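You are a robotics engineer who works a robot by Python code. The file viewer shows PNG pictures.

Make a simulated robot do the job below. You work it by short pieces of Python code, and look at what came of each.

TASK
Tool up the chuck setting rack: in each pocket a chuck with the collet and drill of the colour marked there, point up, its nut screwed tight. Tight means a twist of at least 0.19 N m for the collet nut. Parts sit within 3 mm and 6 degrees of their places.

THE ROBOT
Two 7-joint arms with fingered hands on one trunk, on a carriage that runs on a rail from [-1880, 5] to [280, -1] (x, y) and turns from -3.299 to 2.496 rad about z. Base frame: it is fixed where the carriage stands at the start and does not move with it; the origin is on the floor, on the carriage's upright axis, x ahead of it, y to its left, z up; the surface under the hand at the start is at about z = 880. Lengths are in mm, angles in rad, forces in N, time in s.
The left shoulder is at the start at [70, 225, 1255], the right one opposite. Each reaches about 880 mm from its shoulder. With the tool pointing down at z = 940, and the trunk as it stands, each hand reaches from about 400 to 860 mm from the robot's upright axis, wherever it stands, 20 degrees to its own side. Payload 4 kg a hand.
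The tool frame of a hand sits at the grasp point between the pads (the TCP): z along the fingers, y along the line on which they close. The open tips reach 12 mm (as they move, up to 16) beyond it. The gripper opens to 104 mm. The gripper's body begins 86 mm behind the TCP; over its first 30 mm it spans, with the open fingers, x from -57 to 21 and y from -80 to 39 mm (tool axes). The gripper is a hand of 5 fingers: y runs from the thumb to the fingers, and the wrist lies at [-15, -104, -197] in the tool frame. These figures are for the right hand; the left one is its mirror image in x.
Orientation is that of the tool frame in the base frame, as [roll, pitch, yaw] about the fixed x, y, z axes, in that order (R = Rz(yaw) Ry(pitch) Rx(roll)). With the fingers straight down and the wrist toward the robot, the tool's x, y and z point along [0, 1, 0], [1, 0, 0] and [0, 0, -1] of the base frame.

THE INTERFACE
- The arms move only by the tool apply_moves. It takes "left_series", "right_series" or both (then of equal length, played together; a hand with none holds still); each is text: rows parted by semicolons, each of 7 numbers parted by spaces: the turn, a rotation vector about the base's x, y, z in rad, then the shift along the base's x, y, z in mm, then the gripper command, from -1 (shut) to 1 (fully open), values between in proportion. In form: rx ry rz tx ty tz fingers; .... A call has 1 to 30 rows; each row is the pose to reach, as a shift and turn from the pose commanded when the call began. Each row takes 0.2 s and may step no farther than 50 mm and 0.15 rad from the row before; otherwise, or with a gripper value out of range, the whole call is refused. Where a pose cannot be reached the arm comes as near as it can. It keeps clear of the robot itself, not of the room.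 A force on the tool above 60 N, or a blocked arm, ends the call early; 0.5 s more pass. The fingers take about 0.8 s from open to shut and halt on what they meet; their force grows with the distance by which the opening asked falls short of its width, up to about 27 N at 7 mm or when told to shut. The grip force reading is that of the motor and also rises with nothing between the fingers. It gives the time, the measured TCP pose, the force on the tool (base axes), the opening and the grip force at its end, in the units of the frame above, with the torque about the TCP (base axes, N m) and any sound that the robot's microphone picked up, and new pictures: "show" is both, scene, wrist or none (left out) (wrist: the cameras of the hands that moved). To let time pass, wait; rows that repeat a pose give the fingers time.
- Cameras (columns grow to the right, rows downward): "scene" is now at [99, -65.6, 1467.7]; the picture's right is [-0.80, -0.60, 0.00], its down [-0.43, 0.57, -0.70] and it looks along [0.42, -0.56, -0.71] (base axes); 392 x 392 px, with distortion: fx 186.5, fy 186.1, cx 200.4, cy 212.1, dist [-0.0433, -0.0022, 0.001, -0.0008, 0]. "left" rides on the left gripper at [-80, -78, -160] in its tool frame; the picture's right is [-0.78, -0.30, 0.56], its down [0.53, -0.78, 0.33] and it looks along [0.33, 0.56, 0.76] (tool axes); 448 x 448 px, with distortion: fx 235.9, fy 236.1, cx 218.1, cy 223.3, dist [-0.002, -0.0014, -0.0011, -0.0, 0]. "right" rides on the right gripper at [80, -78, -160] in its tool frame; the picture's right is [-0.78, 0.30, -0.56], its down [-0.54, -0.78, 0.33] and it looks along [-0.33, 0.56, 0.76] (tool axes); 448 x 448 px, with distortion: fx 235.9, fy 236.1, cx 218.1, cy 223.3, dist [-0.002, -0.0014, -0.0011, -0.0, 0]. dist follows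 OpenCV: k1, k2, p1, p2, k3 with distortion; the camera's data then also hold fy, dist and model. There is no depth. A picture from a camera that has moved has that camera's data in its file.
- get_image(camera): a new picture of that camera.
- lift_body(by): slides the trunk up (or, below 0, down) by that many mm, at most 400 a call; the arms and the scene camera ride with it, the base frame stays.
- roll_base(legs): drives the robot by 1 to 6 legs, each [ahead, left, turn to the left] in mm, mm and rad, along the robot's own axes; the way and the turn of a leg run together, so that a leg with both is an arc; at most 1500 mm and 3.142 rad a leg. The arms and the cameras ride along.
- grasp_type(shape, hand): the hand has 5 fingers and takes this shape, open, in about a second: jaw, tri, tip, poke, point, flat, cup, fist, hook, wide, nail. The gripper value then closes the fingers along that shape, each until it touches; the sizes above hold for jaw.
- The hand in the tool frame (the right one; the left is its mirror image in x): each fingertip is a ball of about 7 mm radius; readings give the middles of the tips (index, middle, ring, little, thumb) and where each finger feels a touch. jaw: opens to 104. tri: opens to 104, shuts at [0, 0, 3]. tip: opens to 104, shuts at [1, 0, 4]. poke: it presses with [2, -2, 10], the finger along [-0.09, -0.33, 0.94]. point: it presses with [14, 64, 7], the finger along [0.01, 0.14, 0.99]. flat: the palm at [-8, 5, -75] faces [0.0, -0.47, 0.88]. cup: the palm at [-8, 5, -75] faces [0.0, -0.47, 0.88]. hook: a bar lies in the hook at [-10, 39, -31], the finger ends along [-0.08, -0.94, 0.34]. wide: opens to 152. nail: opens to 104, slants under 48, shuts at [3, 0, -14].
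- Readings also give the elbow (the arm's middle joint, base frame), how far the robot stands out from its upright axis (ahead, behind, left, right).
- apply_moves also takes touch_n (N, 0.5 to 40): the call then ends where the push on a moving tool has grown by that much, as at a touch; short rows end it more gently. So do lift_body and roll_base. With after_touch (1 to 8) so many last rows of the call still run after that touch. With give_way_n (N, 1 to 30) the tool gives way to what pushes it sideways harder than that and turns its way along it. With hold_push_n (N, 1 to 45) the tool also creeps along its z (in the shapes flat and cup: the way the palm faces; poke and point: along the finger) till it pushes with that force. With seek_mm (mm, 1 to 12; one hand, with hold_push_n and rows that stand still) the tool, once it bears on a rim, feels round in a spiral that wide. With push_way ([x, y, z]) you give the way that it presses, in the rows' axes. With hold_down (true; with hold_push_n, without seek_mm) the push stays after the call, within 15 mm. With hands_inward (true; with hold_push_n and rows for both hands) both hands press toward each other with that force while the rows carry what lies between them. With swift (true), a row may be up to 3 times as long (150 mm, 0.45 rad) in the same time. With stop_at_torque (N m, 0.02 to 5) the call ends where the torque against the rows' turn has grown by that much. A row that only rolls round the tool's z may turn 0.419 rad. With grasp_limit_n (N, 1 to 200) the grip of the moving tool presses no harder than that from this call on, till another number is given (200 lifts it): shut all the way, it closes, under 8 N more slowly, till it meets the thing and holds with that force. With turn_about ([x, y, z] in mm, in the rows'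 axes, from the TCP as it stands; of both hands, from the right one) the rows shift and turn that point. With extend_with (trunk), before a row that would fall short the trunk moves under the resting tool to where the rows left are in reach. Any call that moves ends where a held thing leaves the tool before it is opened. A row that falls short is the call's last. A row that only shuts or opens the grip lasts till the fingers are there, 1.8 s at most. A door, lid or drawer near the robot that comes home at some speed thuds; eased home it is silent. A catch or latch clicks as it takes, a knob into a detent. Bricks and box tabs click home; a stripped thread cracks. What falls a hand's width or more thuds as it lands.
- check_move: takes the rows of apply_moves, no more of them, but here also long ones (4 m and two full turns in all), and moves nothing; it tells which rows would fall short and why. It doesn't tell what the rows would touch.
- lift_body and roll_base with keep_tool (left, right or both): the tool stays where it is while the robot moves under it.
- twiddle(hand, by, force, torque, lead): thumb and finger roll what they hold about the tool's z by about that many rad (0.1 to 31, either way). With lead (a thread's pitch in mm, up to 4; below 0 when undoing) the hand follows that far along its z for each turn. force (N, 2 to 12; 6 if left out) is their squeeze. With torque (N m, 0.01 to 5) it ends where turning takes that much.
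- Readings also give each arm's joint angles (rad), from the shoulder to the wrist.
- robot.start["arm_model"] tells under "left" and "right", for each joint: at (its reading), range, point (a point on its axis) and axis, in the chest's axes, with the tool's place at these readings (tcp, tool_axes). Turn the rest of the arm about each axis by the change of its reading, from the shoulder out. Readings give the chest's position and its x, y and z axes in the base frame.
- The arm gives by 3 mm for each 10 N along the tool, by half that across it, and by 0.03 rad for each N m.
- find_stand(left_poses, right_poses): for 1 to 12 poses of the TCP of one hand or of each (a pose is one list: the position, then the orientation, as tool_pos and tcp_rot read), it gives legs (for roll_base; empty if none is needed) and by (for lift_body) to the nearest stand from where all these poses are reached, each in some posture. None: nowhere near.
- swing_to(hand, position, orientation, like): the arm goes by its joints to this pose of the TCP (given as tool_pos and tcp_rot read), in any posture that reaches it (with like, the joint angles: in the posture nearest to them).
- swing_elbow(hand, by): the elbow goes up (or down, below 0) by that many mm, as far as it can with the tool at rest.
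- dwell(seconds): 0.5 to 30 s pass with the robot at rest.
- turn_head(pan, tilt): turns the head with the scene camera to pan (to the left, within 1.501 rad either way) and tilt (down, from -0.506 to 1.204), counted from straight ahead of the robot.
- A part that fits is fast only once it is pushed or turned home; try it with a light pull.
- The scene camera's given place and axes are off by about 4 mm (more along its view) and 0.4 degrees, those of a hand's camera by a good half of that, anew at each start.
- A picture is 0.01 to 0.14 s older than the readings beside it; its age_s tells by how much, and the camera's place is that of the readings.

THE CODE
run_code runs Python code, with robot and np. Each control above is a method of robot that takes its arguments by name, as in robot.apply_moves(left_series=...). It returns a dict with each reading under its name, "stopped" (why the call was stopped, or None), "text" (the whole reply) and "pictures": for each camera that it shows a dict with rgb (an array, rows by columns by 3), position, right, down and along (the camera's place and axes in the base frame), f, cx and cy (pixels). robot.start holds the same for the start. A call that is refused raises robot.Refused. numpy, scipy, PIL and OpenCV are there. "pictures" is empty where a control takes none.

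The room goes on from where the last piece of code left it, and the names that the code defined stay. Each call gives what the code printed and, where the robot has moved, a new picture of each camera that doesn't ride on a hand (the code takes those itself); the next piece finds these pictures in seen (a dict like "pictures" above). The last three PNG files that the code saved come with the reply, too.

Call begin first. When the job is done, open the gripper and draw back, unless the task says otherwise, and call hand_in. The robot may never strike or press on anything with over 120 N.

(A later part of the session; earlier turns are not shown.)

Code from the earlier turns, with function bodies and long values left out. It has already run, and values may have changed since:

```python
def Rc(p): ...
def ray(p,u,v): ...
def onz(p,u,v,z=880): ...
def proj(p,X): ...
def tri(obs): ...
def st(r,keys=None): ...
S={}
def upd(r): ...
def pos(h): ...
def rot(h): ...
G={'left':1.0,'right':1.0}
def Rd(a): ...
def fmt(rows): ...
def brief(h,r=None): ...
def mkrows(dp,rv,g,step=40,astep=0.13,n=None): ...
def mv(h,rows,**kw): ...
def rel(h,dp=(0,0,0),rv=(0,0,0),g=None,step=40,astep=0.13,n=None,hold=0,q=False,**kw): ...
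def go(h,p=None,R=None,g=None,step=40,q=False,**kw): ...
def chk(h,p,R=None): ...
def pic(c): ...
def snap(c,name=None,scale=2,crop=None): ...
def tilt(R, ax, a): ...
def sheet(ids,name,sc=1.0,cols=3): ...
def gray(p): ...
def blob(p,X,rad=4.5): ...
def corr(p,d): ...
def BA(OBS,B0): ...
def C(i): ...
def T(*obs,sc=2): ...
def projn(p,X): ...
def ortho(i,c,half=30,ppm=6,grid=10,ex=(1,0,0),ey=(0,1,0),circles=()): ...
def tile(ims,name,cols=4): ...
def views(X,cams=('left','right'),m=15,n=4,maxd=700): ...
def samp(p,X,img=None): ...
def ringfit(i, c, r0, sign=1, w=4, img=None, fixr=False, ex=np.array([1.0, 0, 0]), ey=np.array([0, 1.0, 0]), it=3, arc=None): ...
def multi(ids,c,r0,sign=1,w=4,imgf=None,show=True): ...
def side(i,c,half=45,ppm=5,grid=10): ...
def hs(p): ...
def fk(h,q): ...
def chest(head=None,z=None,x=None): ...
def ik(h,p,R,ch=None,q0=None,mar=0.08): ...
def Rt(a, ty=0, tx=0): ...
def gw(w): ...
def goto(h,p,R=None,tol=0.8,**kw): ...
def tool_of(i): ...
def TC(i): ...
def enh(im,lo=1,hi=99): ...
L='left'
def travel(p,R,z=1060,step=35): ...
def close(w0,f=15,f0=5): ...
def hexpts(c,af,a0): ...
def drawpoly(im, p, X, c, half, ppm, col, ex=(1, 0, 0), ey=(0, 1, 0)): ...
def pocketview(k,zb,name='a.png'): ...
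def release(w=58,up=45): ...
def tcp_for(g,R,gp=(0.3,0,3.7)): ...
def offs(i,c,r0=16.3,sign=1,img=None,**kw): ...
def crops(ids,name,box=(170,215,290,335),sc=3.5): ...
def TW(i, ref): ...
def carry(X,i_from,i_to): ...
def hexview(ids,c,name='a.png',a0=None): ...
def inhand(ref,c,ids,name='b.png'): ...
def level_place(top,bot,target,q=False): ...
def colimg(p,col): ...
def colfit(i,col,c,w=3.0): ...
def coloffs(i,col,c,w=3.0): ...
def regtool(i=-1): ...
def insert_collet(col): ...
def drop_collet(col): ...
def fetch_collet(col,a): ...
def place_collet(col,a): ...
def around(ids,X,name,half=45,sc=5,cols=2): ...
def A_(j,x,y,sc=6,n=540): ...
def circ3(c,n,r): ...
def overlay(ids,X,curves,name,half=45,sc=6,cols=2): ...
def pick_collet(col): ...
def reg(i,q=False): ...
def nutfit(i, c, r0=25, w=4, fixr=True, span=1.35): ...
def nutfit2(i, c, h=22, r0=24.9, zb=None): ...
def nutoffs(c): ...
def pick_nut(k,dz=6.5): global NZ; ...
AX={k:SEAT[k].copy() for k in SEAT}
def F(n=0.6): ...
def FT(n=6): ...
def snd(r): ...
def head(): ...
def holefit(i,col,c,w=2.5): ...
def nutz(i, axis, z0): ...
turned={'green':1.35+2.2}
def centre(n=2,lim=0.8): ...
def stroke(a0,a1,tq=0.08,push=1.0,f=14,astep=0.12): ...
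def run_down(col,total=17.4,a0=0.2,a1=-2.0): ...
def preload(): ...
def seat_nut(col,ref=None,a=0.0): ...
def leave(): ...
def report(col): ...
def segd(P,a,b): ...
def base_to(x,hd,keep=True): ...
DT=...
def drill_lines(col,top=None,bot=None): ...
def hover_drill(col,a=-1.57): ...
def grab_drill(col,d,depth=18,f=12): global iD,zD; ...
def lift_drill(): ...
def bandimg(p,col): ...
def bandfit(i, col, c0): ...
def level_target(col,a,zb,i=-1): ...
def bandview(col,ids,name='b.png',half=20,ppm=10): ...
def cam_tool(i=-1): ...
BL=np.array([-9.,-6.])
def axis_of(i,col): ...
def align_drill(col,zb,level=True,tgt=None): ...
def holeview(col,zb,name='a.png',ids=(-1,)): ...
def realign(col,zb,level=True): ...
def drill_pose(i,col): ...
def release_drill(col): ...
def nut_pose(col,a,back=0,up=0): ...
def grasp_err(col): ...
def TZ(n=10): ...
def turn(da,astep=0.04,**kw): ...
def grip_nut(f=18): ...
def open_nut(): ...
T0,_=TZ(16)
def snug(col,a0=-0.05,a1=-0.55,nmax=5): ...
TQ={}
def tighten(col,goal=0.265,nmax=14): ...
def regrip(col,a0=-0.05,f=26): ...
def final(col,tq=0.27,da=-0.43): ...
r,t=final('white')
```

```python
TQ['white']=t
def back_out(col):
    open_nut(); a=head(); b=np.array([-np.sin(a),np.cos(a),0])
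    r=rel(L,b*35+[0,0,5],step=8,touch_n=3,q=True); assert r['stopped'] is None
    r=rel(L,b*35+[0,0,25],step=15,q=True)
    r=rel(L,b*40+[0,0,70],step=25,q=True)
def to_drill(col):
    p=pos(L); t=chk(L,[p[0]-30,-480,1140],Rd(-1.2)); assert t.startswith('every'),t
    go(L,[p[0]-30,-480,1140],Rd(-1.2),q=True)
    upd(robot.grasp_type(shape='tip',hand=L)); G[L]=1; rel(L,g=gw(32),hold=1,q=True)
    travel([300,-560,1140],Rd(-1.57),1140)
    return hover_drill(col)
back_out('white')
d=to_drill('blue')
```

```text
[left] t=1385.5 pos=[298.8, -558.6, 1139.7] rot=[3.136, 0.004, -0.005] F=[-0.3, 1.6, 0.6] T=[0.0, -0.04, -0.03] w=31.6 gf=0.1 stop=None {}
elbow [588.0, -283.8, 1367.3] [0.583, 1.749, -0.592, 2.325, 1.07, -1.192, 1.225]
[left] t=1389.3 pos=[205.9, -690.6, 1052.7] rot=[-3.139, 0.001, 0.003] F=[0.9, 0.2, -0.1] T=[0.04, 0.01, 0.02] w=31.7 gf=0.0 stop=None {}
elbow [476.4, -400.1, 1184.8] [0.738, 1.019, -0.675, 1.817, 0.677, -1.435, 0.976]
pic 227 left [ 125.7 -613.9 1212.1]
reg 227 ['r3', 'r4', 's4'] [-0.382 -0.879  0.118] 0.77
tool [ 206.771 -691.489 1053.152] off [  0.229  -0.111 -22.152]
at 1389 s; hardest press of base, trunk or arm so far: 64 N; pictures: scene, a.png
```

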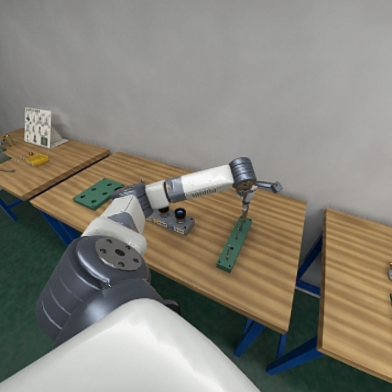

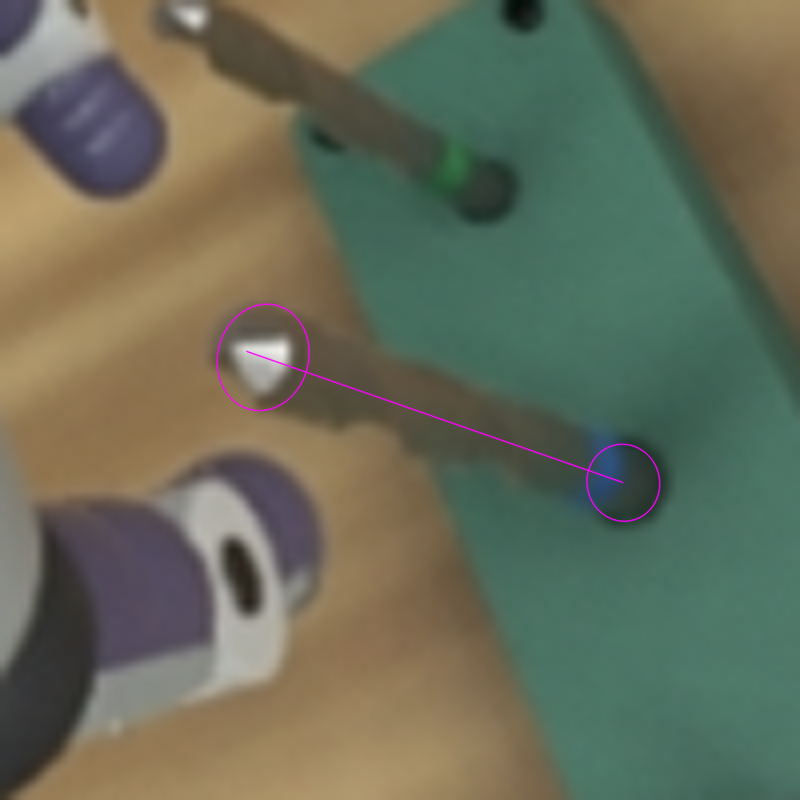

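```python
LB=883.5
grab_drill('blue',d,f=7)
lift_drill()
BL[:]=0
print(drill_pose(iD,'blue'),drill_pose(-1,'blue'))
def carry_drill(col,a=-1.57,zb=986):
    h=zD-LB
    rel(L,[0,0,1030+h-pos(L)[2]],step=20,q=True)
    rel(L,[60,0,0],step=20,q=True)
    travel(np.r_[AX[col][:2],zb+h],Rd(a),pos(L)[2]-1,step=25)
    F(0.8)
    dp,rv=realign(col,980); return dp,rv
dp,rv=carry_drill('blue')
holeview('blue',980-dp[2],'b.png')
```

```text
pic 228 left [ 128.1 -615.1 1172.4]
reg 228 ['r3', 's4'] [-0.834 -0.574  0.014] 0.52
off [-1.091  0.728 17.829]
[left] t=1394.5 pos=[209.0, -689.2, 1013.4] rot=[-3.139, 0.001, 0.003] F=[0.0, 0.4, 0.0] T=[0.04, -0.02, 0.01] w=13.8 gf=3.1 stop=None {'left_touch': [[1.3, 5.8, 4.3], None, None, None, [1.0, -4.9, 2.6]]}
[left] t=1395.4 pos=[208.9, -689.3, 1013.5] rot=[-3.139, 0.001, 0.003] F=[-0.1, 0.1, 0.6] T=[-0.03, 0.03, 0.02] w=11.2 gf=6.8 stop=None {'left_touch': [[0.1, 6.0, 2.9], None, None, None, [0.7, -6.3, 1.5]]}
[[-0.9, 11.4, 2.5], [8.0, -1.9, -57.8], [25.2, -5.0, -65.0], [37.4, -4.9, -69.7], [1.0, -10.6, 1.5]] [-0.36, 0.0, -0.02]
pic 229 left [ 127.2 -613.5 1172.8]
reg 229 ['r3', 's4'] [-0.439 -0.817 -0.462] 0.43
tcp [ 207.804 -691.199 1013.067]
[left] t=1396.7 pos=[207.7, -690.3, 1025.0] rot=[-3.139, 0.001, 0.003] F=[0.3, 0.6, -2.3] T=[0.01, 0.0, -0.03] w=11.8 gf=6.8 stop=None {'left_touch': [[0.9, 5.8, 3.0], None, None, None, [0.4, -5.4, 1.5]]}
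[-0.27, 0.23, -1.47]
[left] t=1398.8 pos=[207.6, -691.6, 1057.6] rot=[-3.139, 0.001, 0.003] F=[-0.6, 0.0, -1.2] T=[-0.02, 0.01, -0.01] w=11.8 gf=6.7 stop=None {'left_touch': [[-0.2, 5.7, 2.6], None, None, None, [-0.3, -5.7, 1.6]]}
[-0.13, 0.29, -0.59] [[-0.9, 11.4, 2.5], [8.0, -2.3, -59.1], [25.2, -5.0, -65.0], [37.4, -4.9, -69.7], [1.0, -10.6, 1.5]]
pic 230 left [ 126.2 -614.7 1216.2]
reg 230 ['r3', 'r4', 's4'] [-0.877 -0.637 -0.131] 0.47
(array([0.035, 0.28 , 3.8  ]), array([0.005, 0.005, 1.   ]), array([  0.633,   0.968, 129.564])) (array([0.035, 0.28 , 3.8  ]), array([ 0.005, -0.008,  1.   ]), array([  0.633,  -0.67 , 129.562]))
[left] t=1405.0 pos=[466.9, -616.1, 1115.2] rot=[3.138, -0.002, -0.006] F=[0.2, -0.7, -0.9] T=[0.0, 0.0, -0.03] w=11.8 gf=7.4 stop=None {'left_touch': [[0.1, 6.3, 2.4], None, None, None, [-0.3, -5.0, 1.5]]}
elbow [589.4, -228.5, 1426.1] [0.623, 2.002, -0.949, 1.929, 1.384, -0.641, 0.695]
pic 231 left [ 385.9 -537.4 1273.9]
axis (array([ 467.247, -616.417,  974.6  ]), np.float64(25.32), 0.26, 52)
pinch [0.035 0.28  3.8  ] bottom tool [  1.943  -1.98  129.532] bottom [ 469.011 -615.27   986.504] lean deg [-0.718  1.038  0.   ] shift [ 0.584  0.476 -6.477]
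at 1406 s; hardest press of base, trunk or arm so far: 64 N; pictures: scene, a.png, b.png
```

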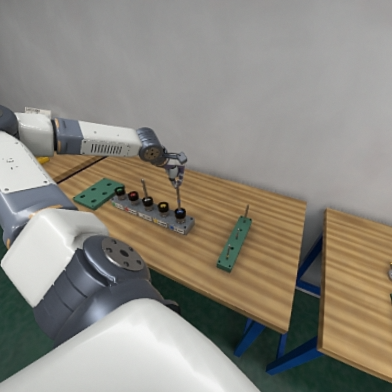

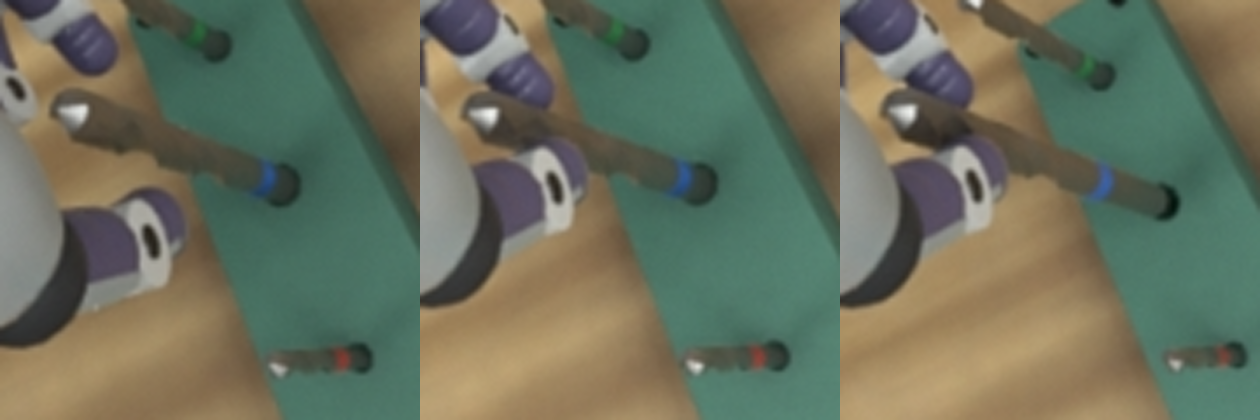

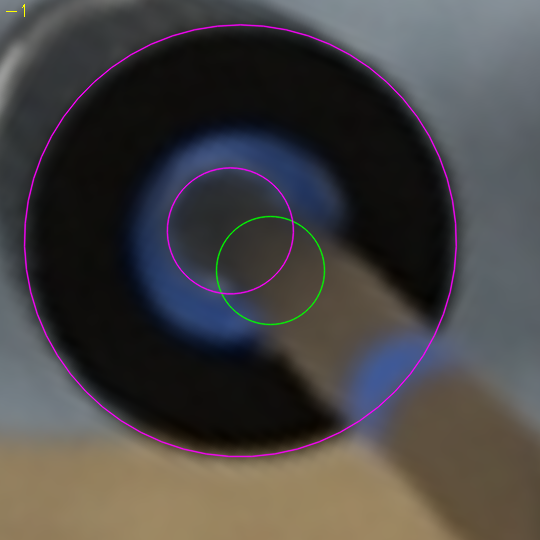

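```python
def insert_drill(col,dp,rv):
    rel(L,dp,rv,n=3,hold=2,q=True)
    dp,rv=realign(col,974,False); assert np.linalg.norm(dp[:2])<3.5
    rel(L,dp,n=3,hold=2,q=True,touch_n=2)
    dp,rv=realign(col,974,False); holeview(col,974-dp[2],'b.png'); assert np.linalg.norm(dp[:2])<2.5
    z0=pos(L)[2]; zb0=974-dp[2]
    if np.linalg.norm(dp[:2])>0.5: rel(L,[dp[0]*0.8,dp[1]*0.8,0],hold=1,q=True)
    r=rel(L,[0,0,-12],step=1.2,touch_n=2); zb=zb0+pos(L)[2]-z0; print('bottom z',zb,F())
    if r['stopped'] is None and S['left_mean force'][2]<0.7:
        r=rel(L,[0,0,-(zb-925)],step=2,touch_n=2); zb=zb0+pos(L)[2]-z0; print('bottom z',zb,F())
    snap(L); crops([-2,-1],'a.png',(190,230,310,350),5)
    return zb
zb=insert_drill('blue',dp,rv)
```

```text
pic 232 left [ 390.6 -535.6 1269.4]
axis (array([ 467.408, -616.399,  974.6  ]), np.float64(25.46), 0.23, 49)
pinch [-0.56 -0.07  3.8 ] bottom tool [  0.848  -4.049 129.496] bottom [ 465.832 -613.83   980.116] lean deg [-0.88  -0.335 -0.   ] shift [ 1.576 -2.569 -6.116]
pic 233 left [ 391.1 -538.3 1262.1]
axis (array([ 467.289, -616.469,  974.6  ]), np.float64(25.32), 0.26, 48)
pinch [-1.12   0.315  3.8  ] bottom tool [  1.696  -2.657 129.5  ] bottom [ 468.027 -618.832  973.809] lean deg [-0.349  0.381  0.   ] shift [-0.738  2.363  0.191]
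[left] t=1410.3 pos=[468.9, -616.6, 1099.3] rot=[3.124, 0.016, -0.006] F=[-0.3, 0.2, 1.2] T=[-0.01, -0.01, -0.01] w=7.9 gf=7.1 stop=stopped in row 6 (left hand): the force on the tool changed by as much as was asked; the commanded pose now lies on the row's line, as far along as the tool got {'left_touch': [[-0.7, 6.8, 4.5], None, None, None, [0.5, -6.3, 2.9]]}
bottom z 969.6089036547919 [0.18 0.12 0.25]
pic 234 left [ 391.2 -538.1 1258.5]
at 1411 s; hardest press of base, trunk or arm so far: 64 N; pictures: scene, b.png, a.png
```

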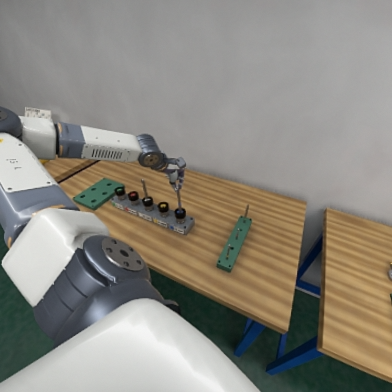

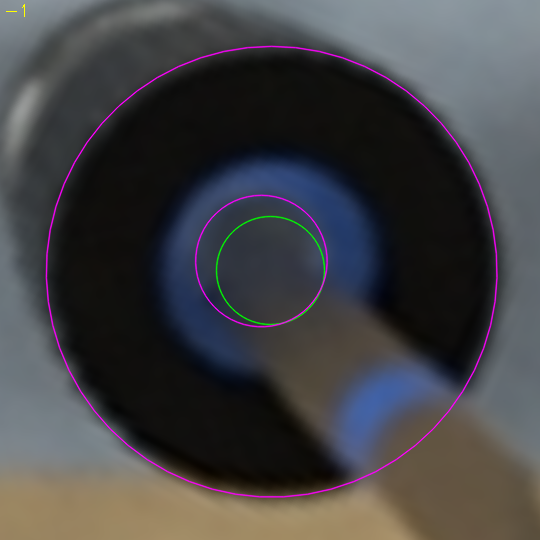

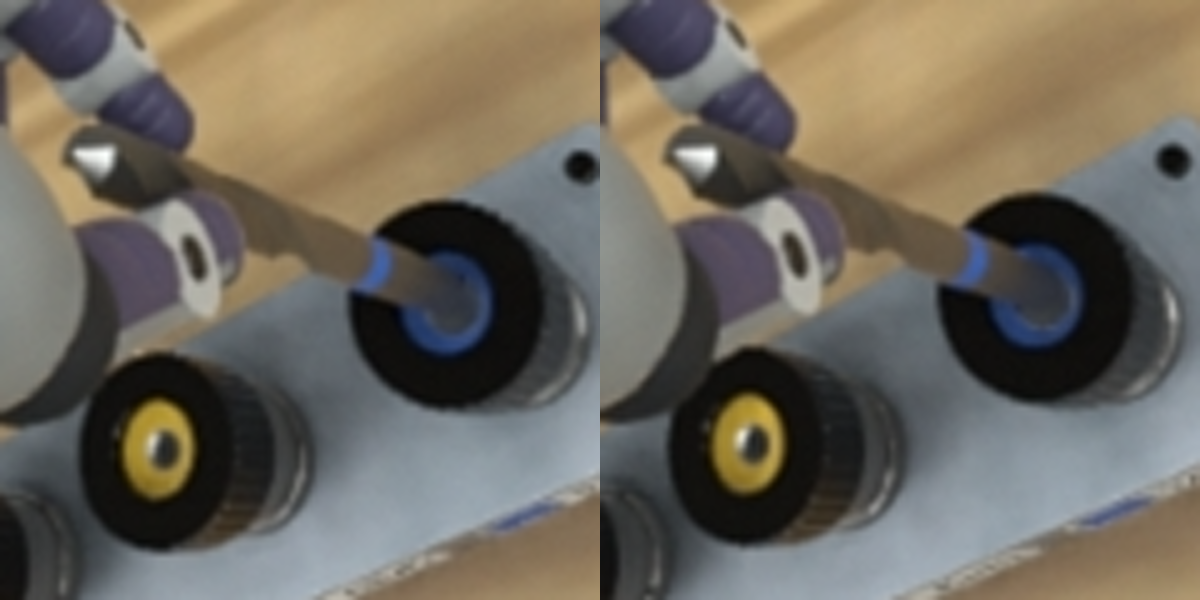

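```python
def retry_drill(col,n=5):
    for k in range(n):
        dp,rv=realign(col,970,False)
        rel(L,[0,0,2.5],n=1,q=True); rel(L,[dp[0]*0.8,dp[1]*0.8,0],n=1,hold=1,q=True)
        z0=pos(L)[2]
        r=rel(L,[0,0,-11],step=1.2,touch_n=2,q=True); dz=z0-pos(L)[2]; f=F(); print('try',k,'sank',dz,f)
        if r['stopped'] is None and f[2]<0.7:
            r=rel(L,[0,0,-38],step=2,touch_n=2,q=True); dz=z0-pos(L)[2]; print('sank',dz,F())
            snap(L); return 972.5-dz
    snap(L); return 970
zb=retry_drill('blue',3); print(zb)
crops([-2,-1],'a.png',(190,230,310,350),5)
```

```text
pic 235 left [ 391.2 -538.1 1258.5]
axis (array([ 467.379, -616.692,  974.6  ]), np.float64(25.37), 0.27, 49)
pinch [-1.12   0.315  3.8  ] bottom tool [  2.024  -0.692 129.524] bottom [ 467.71  -619.218  970.666] lean deg [0.513 0.5   0.   ] shift [-0.331  2.525 -0.666]
try 0 sank 3.1000000000001364 [-0.1  -0.17  0.38]
pic 236 left [ 390.3 -534.6 1257.4]
axis (array([ 467.343, -616.466,  974.6  ]), np.float64(25.32), 0.29, 47)
pinch [-1.33  0.7   3.8 ] bottom tool [  0.357  -1.92  129.528] bottom [ 465.695 -615.515  970.217] lean deg [-0.198 -0.118 -0.   ] shift [ 1.648 -0.95  -0.217]
try 1 sank 10.599999999999909 [ 0.26  0.25 -1.24]
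sank 41.299999999999955 [-0.15  0.41  0.37]
pic 237 left [ 391.2 -535.8 1218.5]
931.2
at 1423 s; hardest press of base, trunk or arm so far: 64 N; pictures: scene, a.png
```

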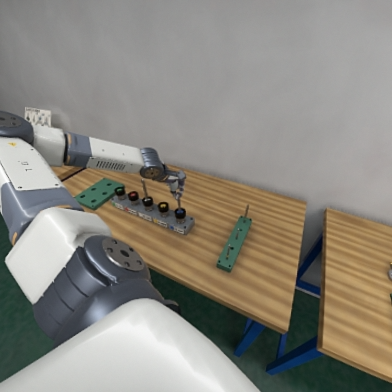

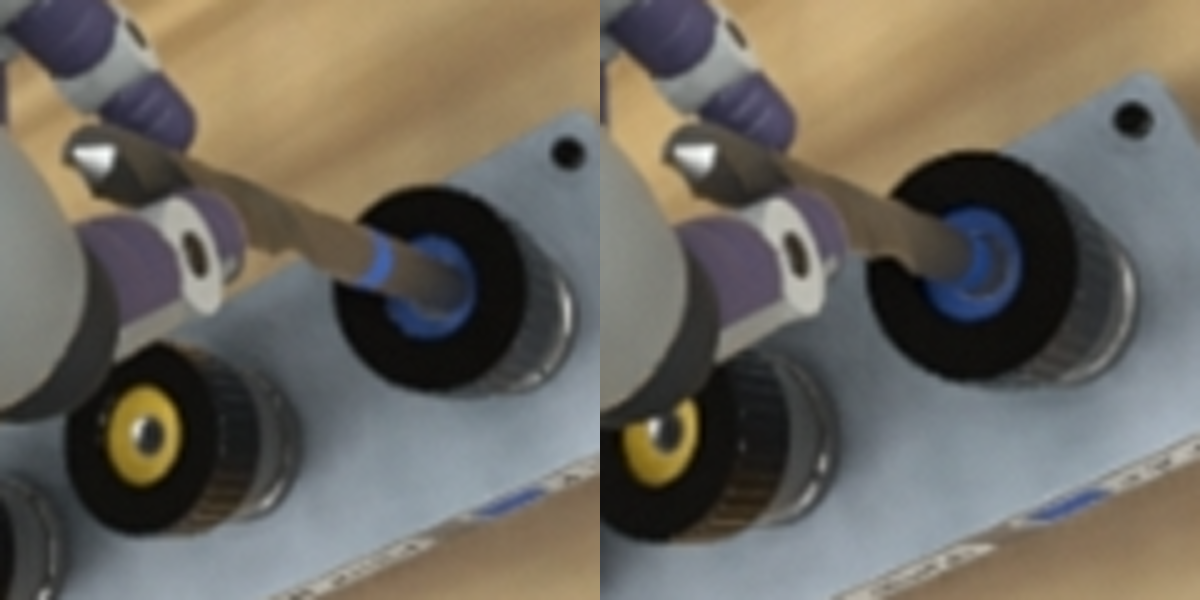

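```python
def to_nut(col,a=-0.05):
    rel(L,[0,0,max(0,1135-pos(L)[2])],step=25,q=True)
    rel(L,[0,110,0],step=30,q=True)
    upd(robot.grasp_type(shape='tri',hand=L)); G[L]=1; rel(L,g=gw(63),hold=1,q=True)
    p_,R_=nut_pose(col,a,110,130); t=chk(L,p_,R_); assert t.startswith('every'),t
    go(L,p_,R_,q=True)
    p_,R_=nut_pose(col,a,85,70); go(L,p_,R_,step=20,q=True)
    p_,R_=nut_pose(col,a,60,25); r=go(L,p_,R_,step=12,touch_n=3,q=True); assert r['stopped'] is None; print(S['left_elbow'],S['left_joint angles'])
    snap(L,'b.png'); reg(-1); e_=grasp_err(col)
    r=rel(L,[e_[0],e_[1]*0.45,e_[2]*0.85],step=8,touch_n=2,q=True); assert r['stopped'] is None
    snap(L); reg(-1,True); e_=grasp_err(col)
    r=rel(L,e_,step=5,touch_n=2); assert r['stopped'] is None
    snap(L,'a.png'); reg(-1,True); e_=grasp_err(col); print(S['left_joint angles'])
    if np.linalg.norm(e_)>1.2: rel(L,e_*0.7,q=True)
release_drill('blue')
to_nut('blue',-0.1)
```

```text
push [-0.2, 0.09, 1.61] [ 468.6 -615.  1060.1]
pic 238 left [ 391.8 -535.7 1262.9]
reg 238 ['r2', 'r3', 'r4', 's3'] [-0.414  0.222  0.05 ] 0.46
[600.7, -259.5, 1321.5] [1.22, 1.745, -1.869, 2.215, 0.38, -1.393, 2.972]
pic 239 left [ 399.8 -528.6 1170. ]
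reg 239 ['p2', 'p3', 'p4', 'r2', 'r3', 'r4'] [-0.803 -0.106 -0.001] 1.91
axis (array([ 467.373, -616.826,  974.6  ]), np.float64(25.43), 0.2, 56) err [ -6.463 -59.52  -25.797]
pic 240 left [ 393.3 -555.6 1148.9]
axis (array([ 467.605, -617.023,  974.6  ]), np.float64(25.54), 0.17, 56) err [  0.33  -33.238  -4.261]
[left] t=1442.0 pos=[467.0, -615.4, 965.7] rot=[-3.138, 0.58, 1.473] F=[1.1, 0.0, -0.5] T=[0.01, -0.03, -0.01] w=63.4 gf=0.0 stop=None {}
pic 241 left [ 392.5 -587.8 1144.6]
axis (array([ 467.916, -617.177,  974.6  ]), np.float64(25.29), 0.16, 41) err [ 0.885 -0.059  0.473]
[1.213, 1.578, -1.848, 1.998, 0.431, -1.335, 2.96]
at 1442 s; hardest press of base, trunk or arm so far: 64 N; pictures: scene, b.png, a.png
```

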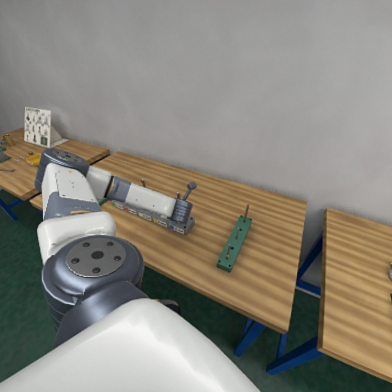

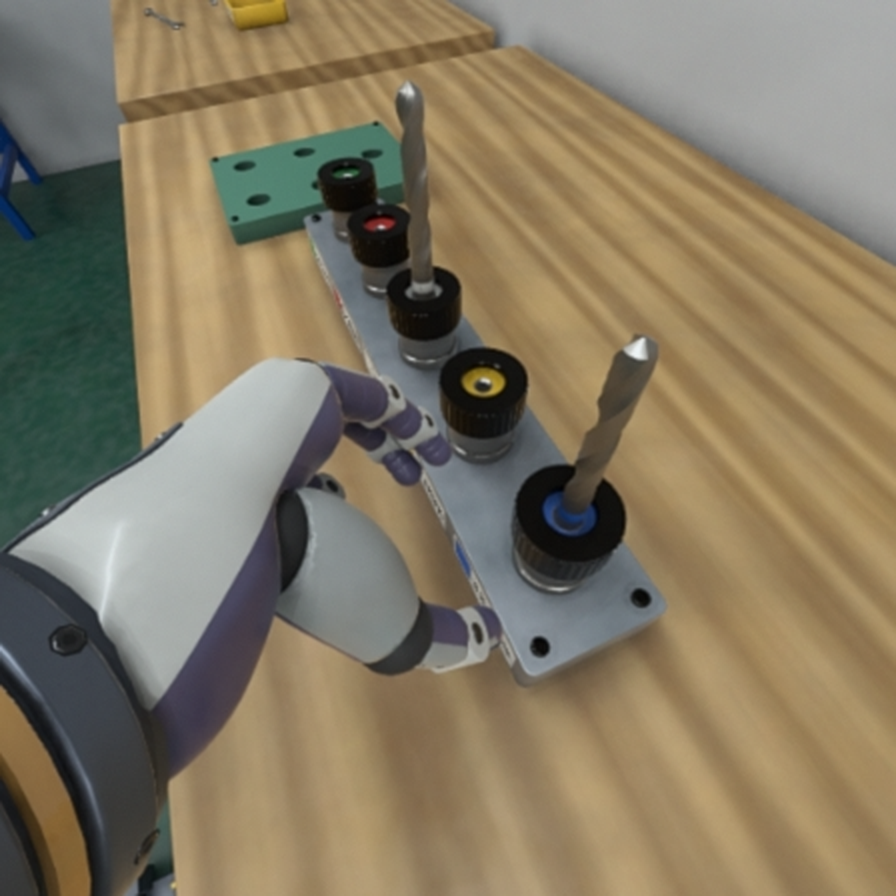

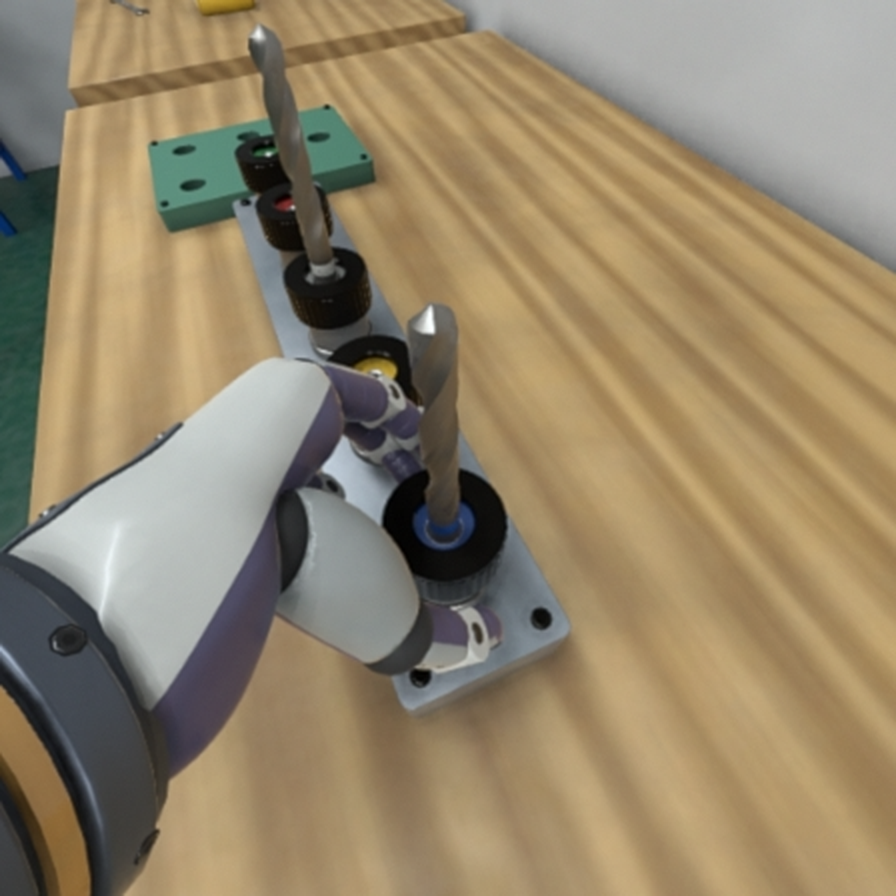

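```python
def do_tight(col,a0=-0.05,a1=-0.55):
    global T0
    T0,_=TZ(12); print('zero',round(T0,3))
    snug(col,a0,a1)
    for k in range(3):
        regrip(col,a0)
        r,t=final(col,da=max(-0.43,a1-a0))
        if t>0.24: break
    TQ[col]=t
    snap(L); crops([-2,-1],'a.png',(160,190,290,330),4.5)
    return t
do_tight('blue',-0.15,-0.58)
```

```text
zero -0.006
grip 41.2 [[-6.3, 24.2, 2.6], [9.2, 24.5, 4.5], None, None, [-0.1, -23.7, 3.1]] [ 0.41 -0.56  0.17]
blue None [] a -0.576 turned 17.87 torque 0.049 [-2.3 -0.5 -0.3]
pic 242 left [ 393.7 -586.3 1144.1]
axis (array([ 467.574, -617.163,  974.6  ]), np.float64(25.3), 0.13, 40) err [-0.273  0.829  0.251]
grip 40.5 [[-7.4, 23.7, 3.0], [9.4, 22.7, 3.9], None, None, [-0.4, -25.3, 1.2]] [-0.53  0.18 -0.28]
blue None [] a -0.58 turned 18.3 torque 0.027 [-1.5 -1.9  0.8]
pic 243 left [ 395.2 -585.7 1144.3]
axis (array([ 467.439, -617.273,  974.6  ]), np.float64(25.17), 0.14, 39) err [-0.619  1.274 -0.093]
grip 40.2 [[-7.4, 21.2, 2.5], [8.2, 23.8, 4.2], None, None, [1.7, -25.0, 2.0]] [-0.25 -1.05  0.06]
blue stopped in row 11 (left hand): the torque grew by the amount asked; the commanded pose is now the measured one [] a -0.436 turned 18.58 torque 0.108 [-0.1 -0.6  0.3]
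pic 244 left [ 393.6 -586.2 1143.9]
axis (array([ 467.463, -617.41 ,  974.6  ]), np.float64(25.25), 0.17, 41) err [0.217 0.167 0.328]
grip 37.8 [[-7.6, 24.6, 3.0], [9.0, 25.4, 4.2], None, None, [-1.0, -23.5, 2.9]] [0.32 0.08 0.13]
before -0.031 [0.2 0.1 0.2]
blue stopped in row 23 (left hand): the torque grew by the amount asked; the commanded pose is now the measured one [] turned by 0.306 end reading 0.22 held 0.202 [-1.2 -1.5  1.3] [[-6.9, 22.8, 2.8], [6.4, 23.8, 4.0], None, None, [0.1, -23.9, 2.6]] 26.0
pic 245 left [ 393.6 -586.7 1143.5]
axis (array([ 467.567, -617.52 ,  974.6  ]), np.float64(25.13), 0.12, 40) err [0.008 0.402 1.73 ]
grip 38.6 [[-7.6, 22.5, 4.0], [8.8, 23.5, 4.0], None, None, [1.1, -25.2, 2.7]] [ 0.24 -1.46  0.16]
before 0.113 [ 0.1 -1.  -0.1]
blue stopped in row 4 (left hand): the torque grew by the amount asked; the commanded pose is now the measured one [] turned by 0.034 end reading 0.24 held 0.284 [-0.3 -0.4  0.5] [[-8.2, 22.8, 3.5], [8.3, 23.1, 4.3], None, None, [0.1, -24.7, 2.1]] 26.0
pic 246 left [ 394.4 -583.8 1144.5]
at 1526 s; hardest press of base, trunk or arm so far: 64 N; pictures: scene, a.png
```

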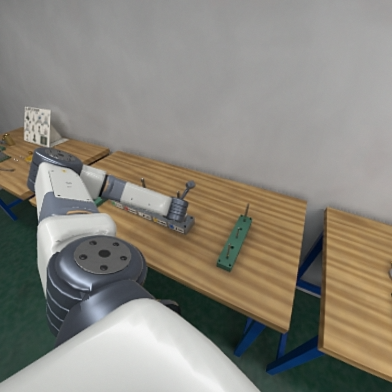

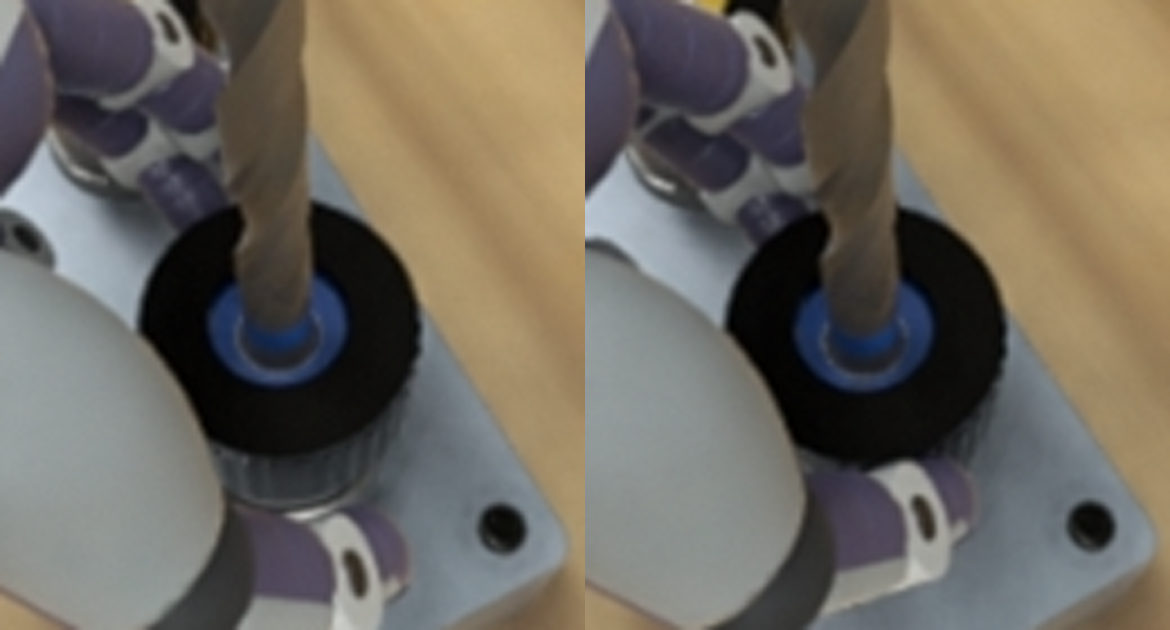

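```python
back_out('blue')
d=to_drill('green')
grab_drill('green',d,f=7)
lift_drill()
BL[:]=0
print(drill_pose(iD,'green'),drill_pose(-1,'green'))
def carry_drill(col,a=-1.57,zb=986):
    h=zD-LB; z=max(1030+h,1135)
    rel(L,[0,0,z-pos(L)[2]],step=20,q=True)
    rel(L,[70,0,0],step=20,q=True)
    for p_,a_ in (([340,-520,z],-1.57),([AX[col][0],-520,z],a)):
        t=chk(L,p_,Rd(a_)); assert t.startswith('every'),t
        r=go(L,p_,Rd(a_),step=25,q=True); assert r['stopped'] is None,r['stopped']
    print(S['left_elbow'],S['left_fingertips'][0],S['left_fingertips'][4])
    r=go(L,np.r_[AX[col][:2],z],Rd(a),step=15,q=True); assert r['stopped'] is None
    r=go(L,np.r_[AX[col][:2],zb+h],Rd(a),step=8,touch_n=2); assert r['stopped'] is None
    F(0.8)
    dp,rv=realign(col,980); return dp,rv
dp,rv=carry_drill('green',-0.9)
holeview('green',980-dp[2],'b.png')
```

```text
[left] t=1540.6 pos=[298.6, -557.2, 1139.7] rot=[3.137, 0.005, -0.002] F=[-1.1, 1.0, 0.5] T=[-0.01, 0.01, 0.01] w=31.9 gf=0.0 stop=None {}
elbow [583.6, -282.5, 1377.7] [0.449, 1.805, -0.459, 2.321, 1.112, -1.152, 1.244]
[left] t=1543.8 pos=[207.9, -747.4, 1034.6] rot=[-3.14, -0.002, 0.0] F=[0.3, 0.4, -0.3] T=[-0.02, -0.01, -0.02] w=31.9 gf=0.0 stop=None {}
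elbow [434.3, -415.0, 1158.3] [0.766, 0.874, -0.588, 1.574, 0.613, -1.391, 0.787]
pic 247 left [ 127.1 -670.8 1194.3]
reg 247 ['r3', 's4'] [-0.662 -0.954  0.532] 0.75
tool [ 207.505 -749.064 1035.787] off [ -0.505   2.464 -21.787]
pic 248 left [ 126.1 -668.2 1154.5]
reg 248 ['s4'] [-0.144 -1.706  0.707] 0.72
off [-0.345 -0.166 17.806]
[left] t=1548.4 pos=[209.0, -744.1, 995.7] rot=[-3.141, 0.001, 0.007] F=[-1.3, 0.5, 0.5] T=[-0.02, -0.01, 0.05] w=2.3 gf=2.9 stop=None {'left_touch': [[0.1, 5.0, 4.7], None, None, None, [0.3, -4.7, 3.0]]}
[left] t=1549.3 pos=[209.1, -744.1, 995.6] rot=[-3.141, 0.001, 0.007] F=[0.1, 0.2, -0.1] T=[-0.05, -0.01, 0.01] w=2.0 gf=7.1 stop=None {'left_touch': [[0.6, 5.0, 5.2], None, None, None, [-0.1, -5.1, 2.9]]}
[[-0.9, 8.3, 5.0], [7.8, -3.0, -57.4], [25.8, -4.9, -63.1], [36.8, -4.7, -69.3], [0.2, -10.9, 2.9]] [-0.36, -0.36, 0.88]
pic 249 left [ 126.1 -668.  1155. ]
reg 249 ['s4'] [-0.267 -1.273  0.491] 0.57
tcp [ 207.486 -745.875  996.479]
[left] t=1550.6 pos=[207.2, -745.5, 1008.1] rot=[-3.141, 0.001, 0.007] F=[0.4, -0.4, -1.5] T=[-0.01, 0.0, 0.01] w=2.0 gf=7.8 stop=None {'left_touch': [[-0.2, 4.6, 4.7], None, None, None, [0.3, -5.1, 3.0]]}
[-0.4, -0.4, -1.18]
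[left] t=1552.7 pos=[207.3, -745.0, 1040.6] rot=[-3.141, 0.001, 0.007] F=[-0.2, 0.6, -1.3] T=[0.01, -0.03, -0.04] w=1.3 gf=6.8 stop=None {'left_touch': [[-1.2, 5.5, 5.4], None, None, None, [-1.7, -4.9, 3.7]]}
[0.08, -0.06, -0.44] [[-0.9, 8.3, 5.0], [8.5, -2.1, -59.0], [24.5, -3.9, -64.8], [37.0, -5.4, -70.1], [-1.0, -11.3, 2.1]]
pic 250 left [ 127.4 -669.3 1199.3]
reg 250 ['r3', 's4'] [-1.083 -0.564  0.244] 0.78
(array([-0.665, -1.05 ,  3.8  ]), array([0.008, 0.034, 0.999]), array([  0.178,   2.667, 112.913])) (array([-0.665, -1.05 ,  3.8  ]), array([-0.012, -0.007,  1.   ]), array([ -1.998,  -1.866, 112.968]))
[603.1, -170.2, 1405.4] [-0.8, 8.8, 3.8] [-1.0, -10.3, 2.8]
[left] t=1567.3 pos=[828.2, -617.7, 1098.0] rot=[-3.137, -0.001, 0.677] F=[-1.1, 0.7, 0.1] T=[0.0, 0.0, -0.03] w=2.2 gf=6.0 stop=None {'left_touch': [[-0.4, 4.5, 3.5], None, None, None, [-1.3, -5.8, 3.1]]}
pic 251 left [ 716.8 -609.2 1256.8]
axis (array([ 828.456, -617.156,  974.6  ]), np.float64(25.12), 0.3, 40)
pinch [-0.105 -0.84   3.8  ] bottom tool [ -1.366  -1.493 112.97 ] bottom [ 826.306 -617.603  985.156] lean deg [-0.017 -0.772 -0.   ] shift [ 0.626  0.481 -5.138]
at 1568 s; hardest press of base, trunk or arm so far: 64 N; pictures: scene, a.png, b.png
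```

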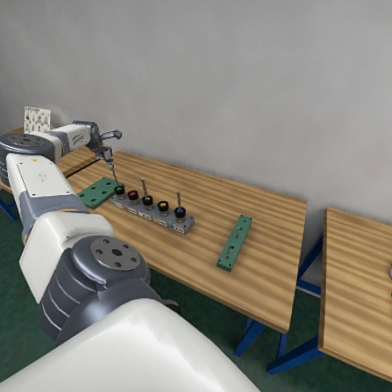

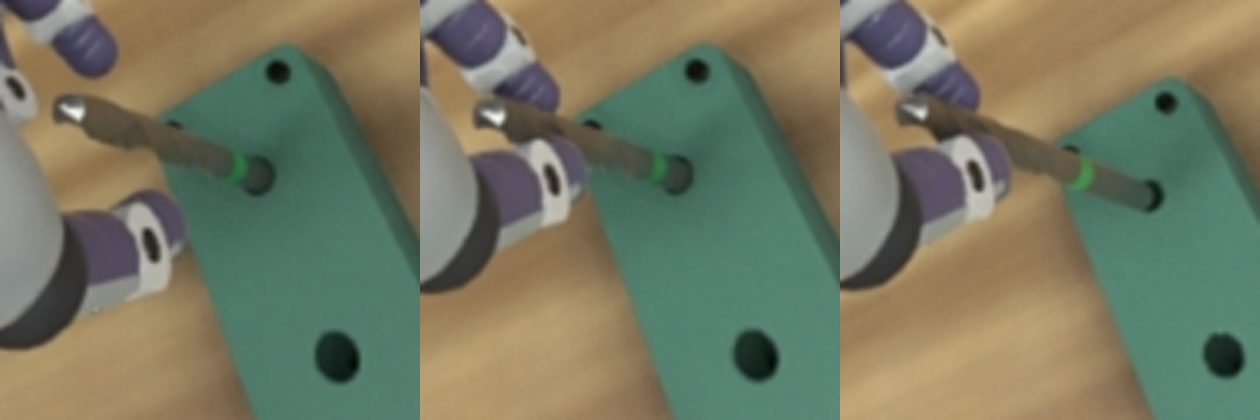

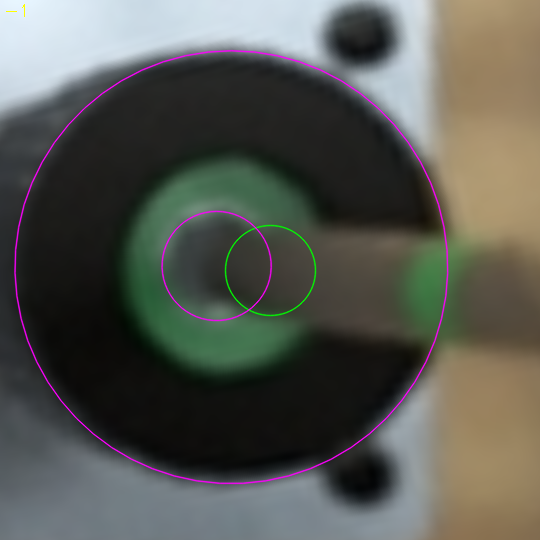

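```python
zb=insert_drill('green',dp,rv)
if zb>960: zb=retry_drill('green',4)
print(zb); crops([-2,-1],'a.png',(190,230,310,350),5)
```

```text
pic 252 left [ 714.5 -609.5 1250.6]
axis (array([ 828.472, -617.462,  974.6  ]), np.float64(25.13), 0.12, 44)
pinch [-0.105 -0.84   3.8  ] bottom tool [ -1.547  -1.493 112.968] bottom [ 827.767 -617.823  980.187] lean deg [ 0.121 -0.108  0.   ] shift [ 0.705  0.361 -6.187]
pic 253 left [ 714.5 -608.7 1244.2]
axis (array([ 828.418, -617.531,  974.6  ]), np.float64(25.1), 0.23, 44)
pinch [-0.105 -0.84   3.8  ] bottom tool [ -1.547  -1.674 112.967] bottom [ 827.944 -617.028  973.994] lean deg [ 0.096 -0.137  0.   ] shift [ 0.474 -0.503  0.006]
[left] t=1573.2 pos=[829.7, -618.3, 1075.0] rot=[3.133, -0.009, 0.678] F=[-0.5, -0.2, -1.0] T=[-0.05, -0.01, 0.06] w=2.1 gf=7.0 stop=None {'left_touch': [[-1.6, 5.1, 3.2], None, None, None, [-1.3, -4.8, 2.6]]}
bottom z 961.5940484254156 [ 0.08 -0.06 -0.73]
[left] t=1578.2 pos=[830.0, -617.6, 1043.0] rot=[3.133, -0.009, 0.678] F=[-1.0, -0.2, -0.4] T=[0.03, 0.01, 0.04] w=2.2 gf=7.4 stop=stopped in row 19 (left hand): the force on the tool changed by as much as was asked; the commanded pose now lies on the row's line, as far along as the tool got {'left_touch': [[-1.2, 5.8, 4.1], None, None, None, [-1.7, -4.9, 3.2]]}
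bottom z 929.5940484254158 [-0.58 -0.06  0.19]
pic 254 left [ 715.9 -608.8 1200.4]
929.5940484254158
at 1579 s; hardest press of base, trunk or arm so far: 64 N; pictures: scene, b.png, a.png
```

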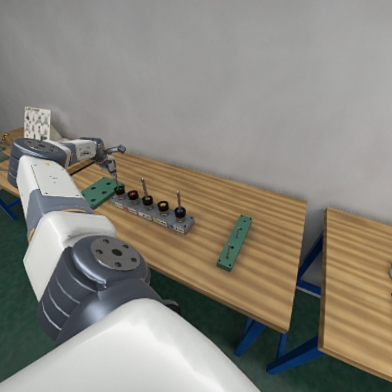

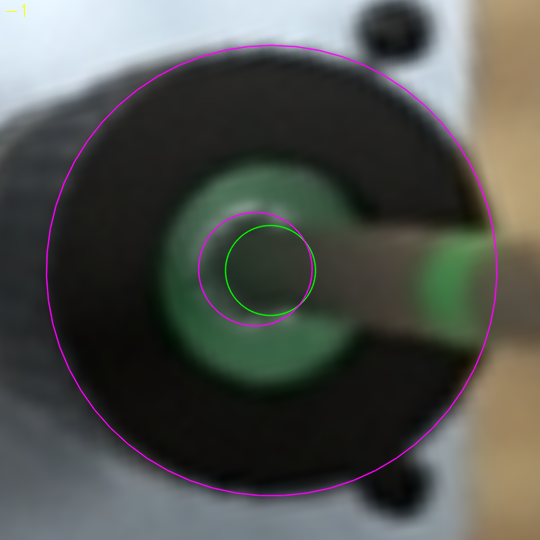

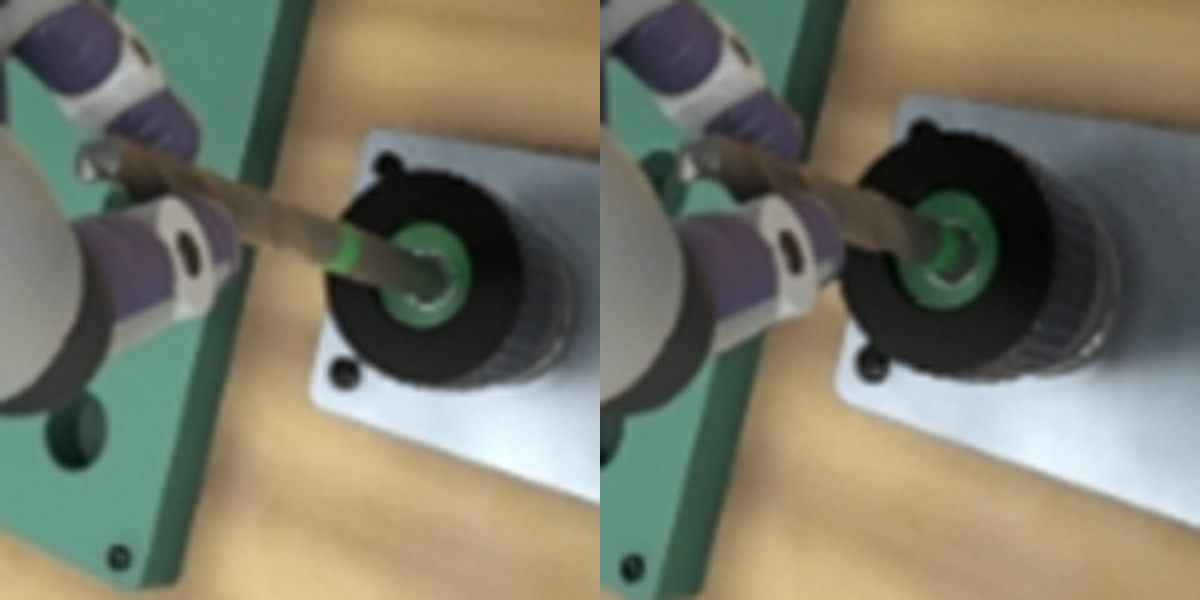

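```python
print(pos(L),turned,AX,DT)
```

```text
[ 829.9 -617.7 1043. ] {'green': np.float64(18.114573843385855), 'red': np.float64(17.398088038976145), 'white': np.float64(18.905584508810072), 'yellow': np.float64(17.400127705963392), 'blue': np.float64(18.583116163901526)} {'green': array([ 828.3, -617.1,  962. ]), 'red': array([ 738.2, -616.9,  962. ]), 'white': array([ 648.1, -616.8,  962. ]), 'yellow': array([ 557.4, -616.8,  962. ]), 'blue': array([ 467.3, -616.6,  962. ])} {'yellow': array([ 207. , -526.6,  998. ]), 'white': array([ 207. , -581.6, 1040. ]), 'red': array([ 207. , -636.6,  974. ]), 'blue': array([ 207. , -691.6, 1031. ]), 'green': array([ 207. , -746.6, 1014. ])}
at 1579 s; hardest press of base, trunk or arm so far: 64 N; pictures: none, as the robot has not moved
```

```python
release_drill('green')
to_nut('green',-0.05)
```

```text
push [0.19, 0.26, 1.54] [ 829.7 -617.5 1042.7]
pic 255 left [ 716.  -609.2 1245.6]
reg 255 ['p1', 'p3'] [ 0.155  0.446 -0.196] 0.52
[548.3, -340.7, 1394.5] [-0.482, 1.93, -1.166, 1.267, 2.545, 0.264, 1.41]
pic 256 left [ 753.9 -533.5 1167.2]
reg 256 ['p2', 'p4', 'r2'] [0.437 0.97  0.467] 0.93
axis (array([ 828.55, -617.9 ,  974.6 ]), np.float64(25.38), 0.23, 57) err [ -1.918 -60.645 -23.438]
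pic 257 left [ 752.9 -558.8 1148.1]
axis (array([ 828.601, -617.831,  974.6  ]), np.float64(25.45), 0.18, 59) err [ -1.058 -34.216  -3.976]
[left] t=1598.3 pos=[827.2, -617.2, 966.5] rot=[-3.139, 0.578, 1.524] F=[-0.2, 0.8, 0.3] T=[0.0, -0.01, 0.03] w=64.1 gf=0.0 stop=None {}
pic 258 left [ 750.5 -594.6 1143.9]
axis (array([ 828.598, -618.53 ,  974.6  ]), np.float64(25.24), 0.15, 37) err [0.779 0.799 0.378]
[-0.876, 1.864, -0.717, 1.037, 2.74, 0.127, 1.241]
at 1598 s; hardest press of base, trunk or arm so far: 64 N; pictures: scene, b.png, a.png
```

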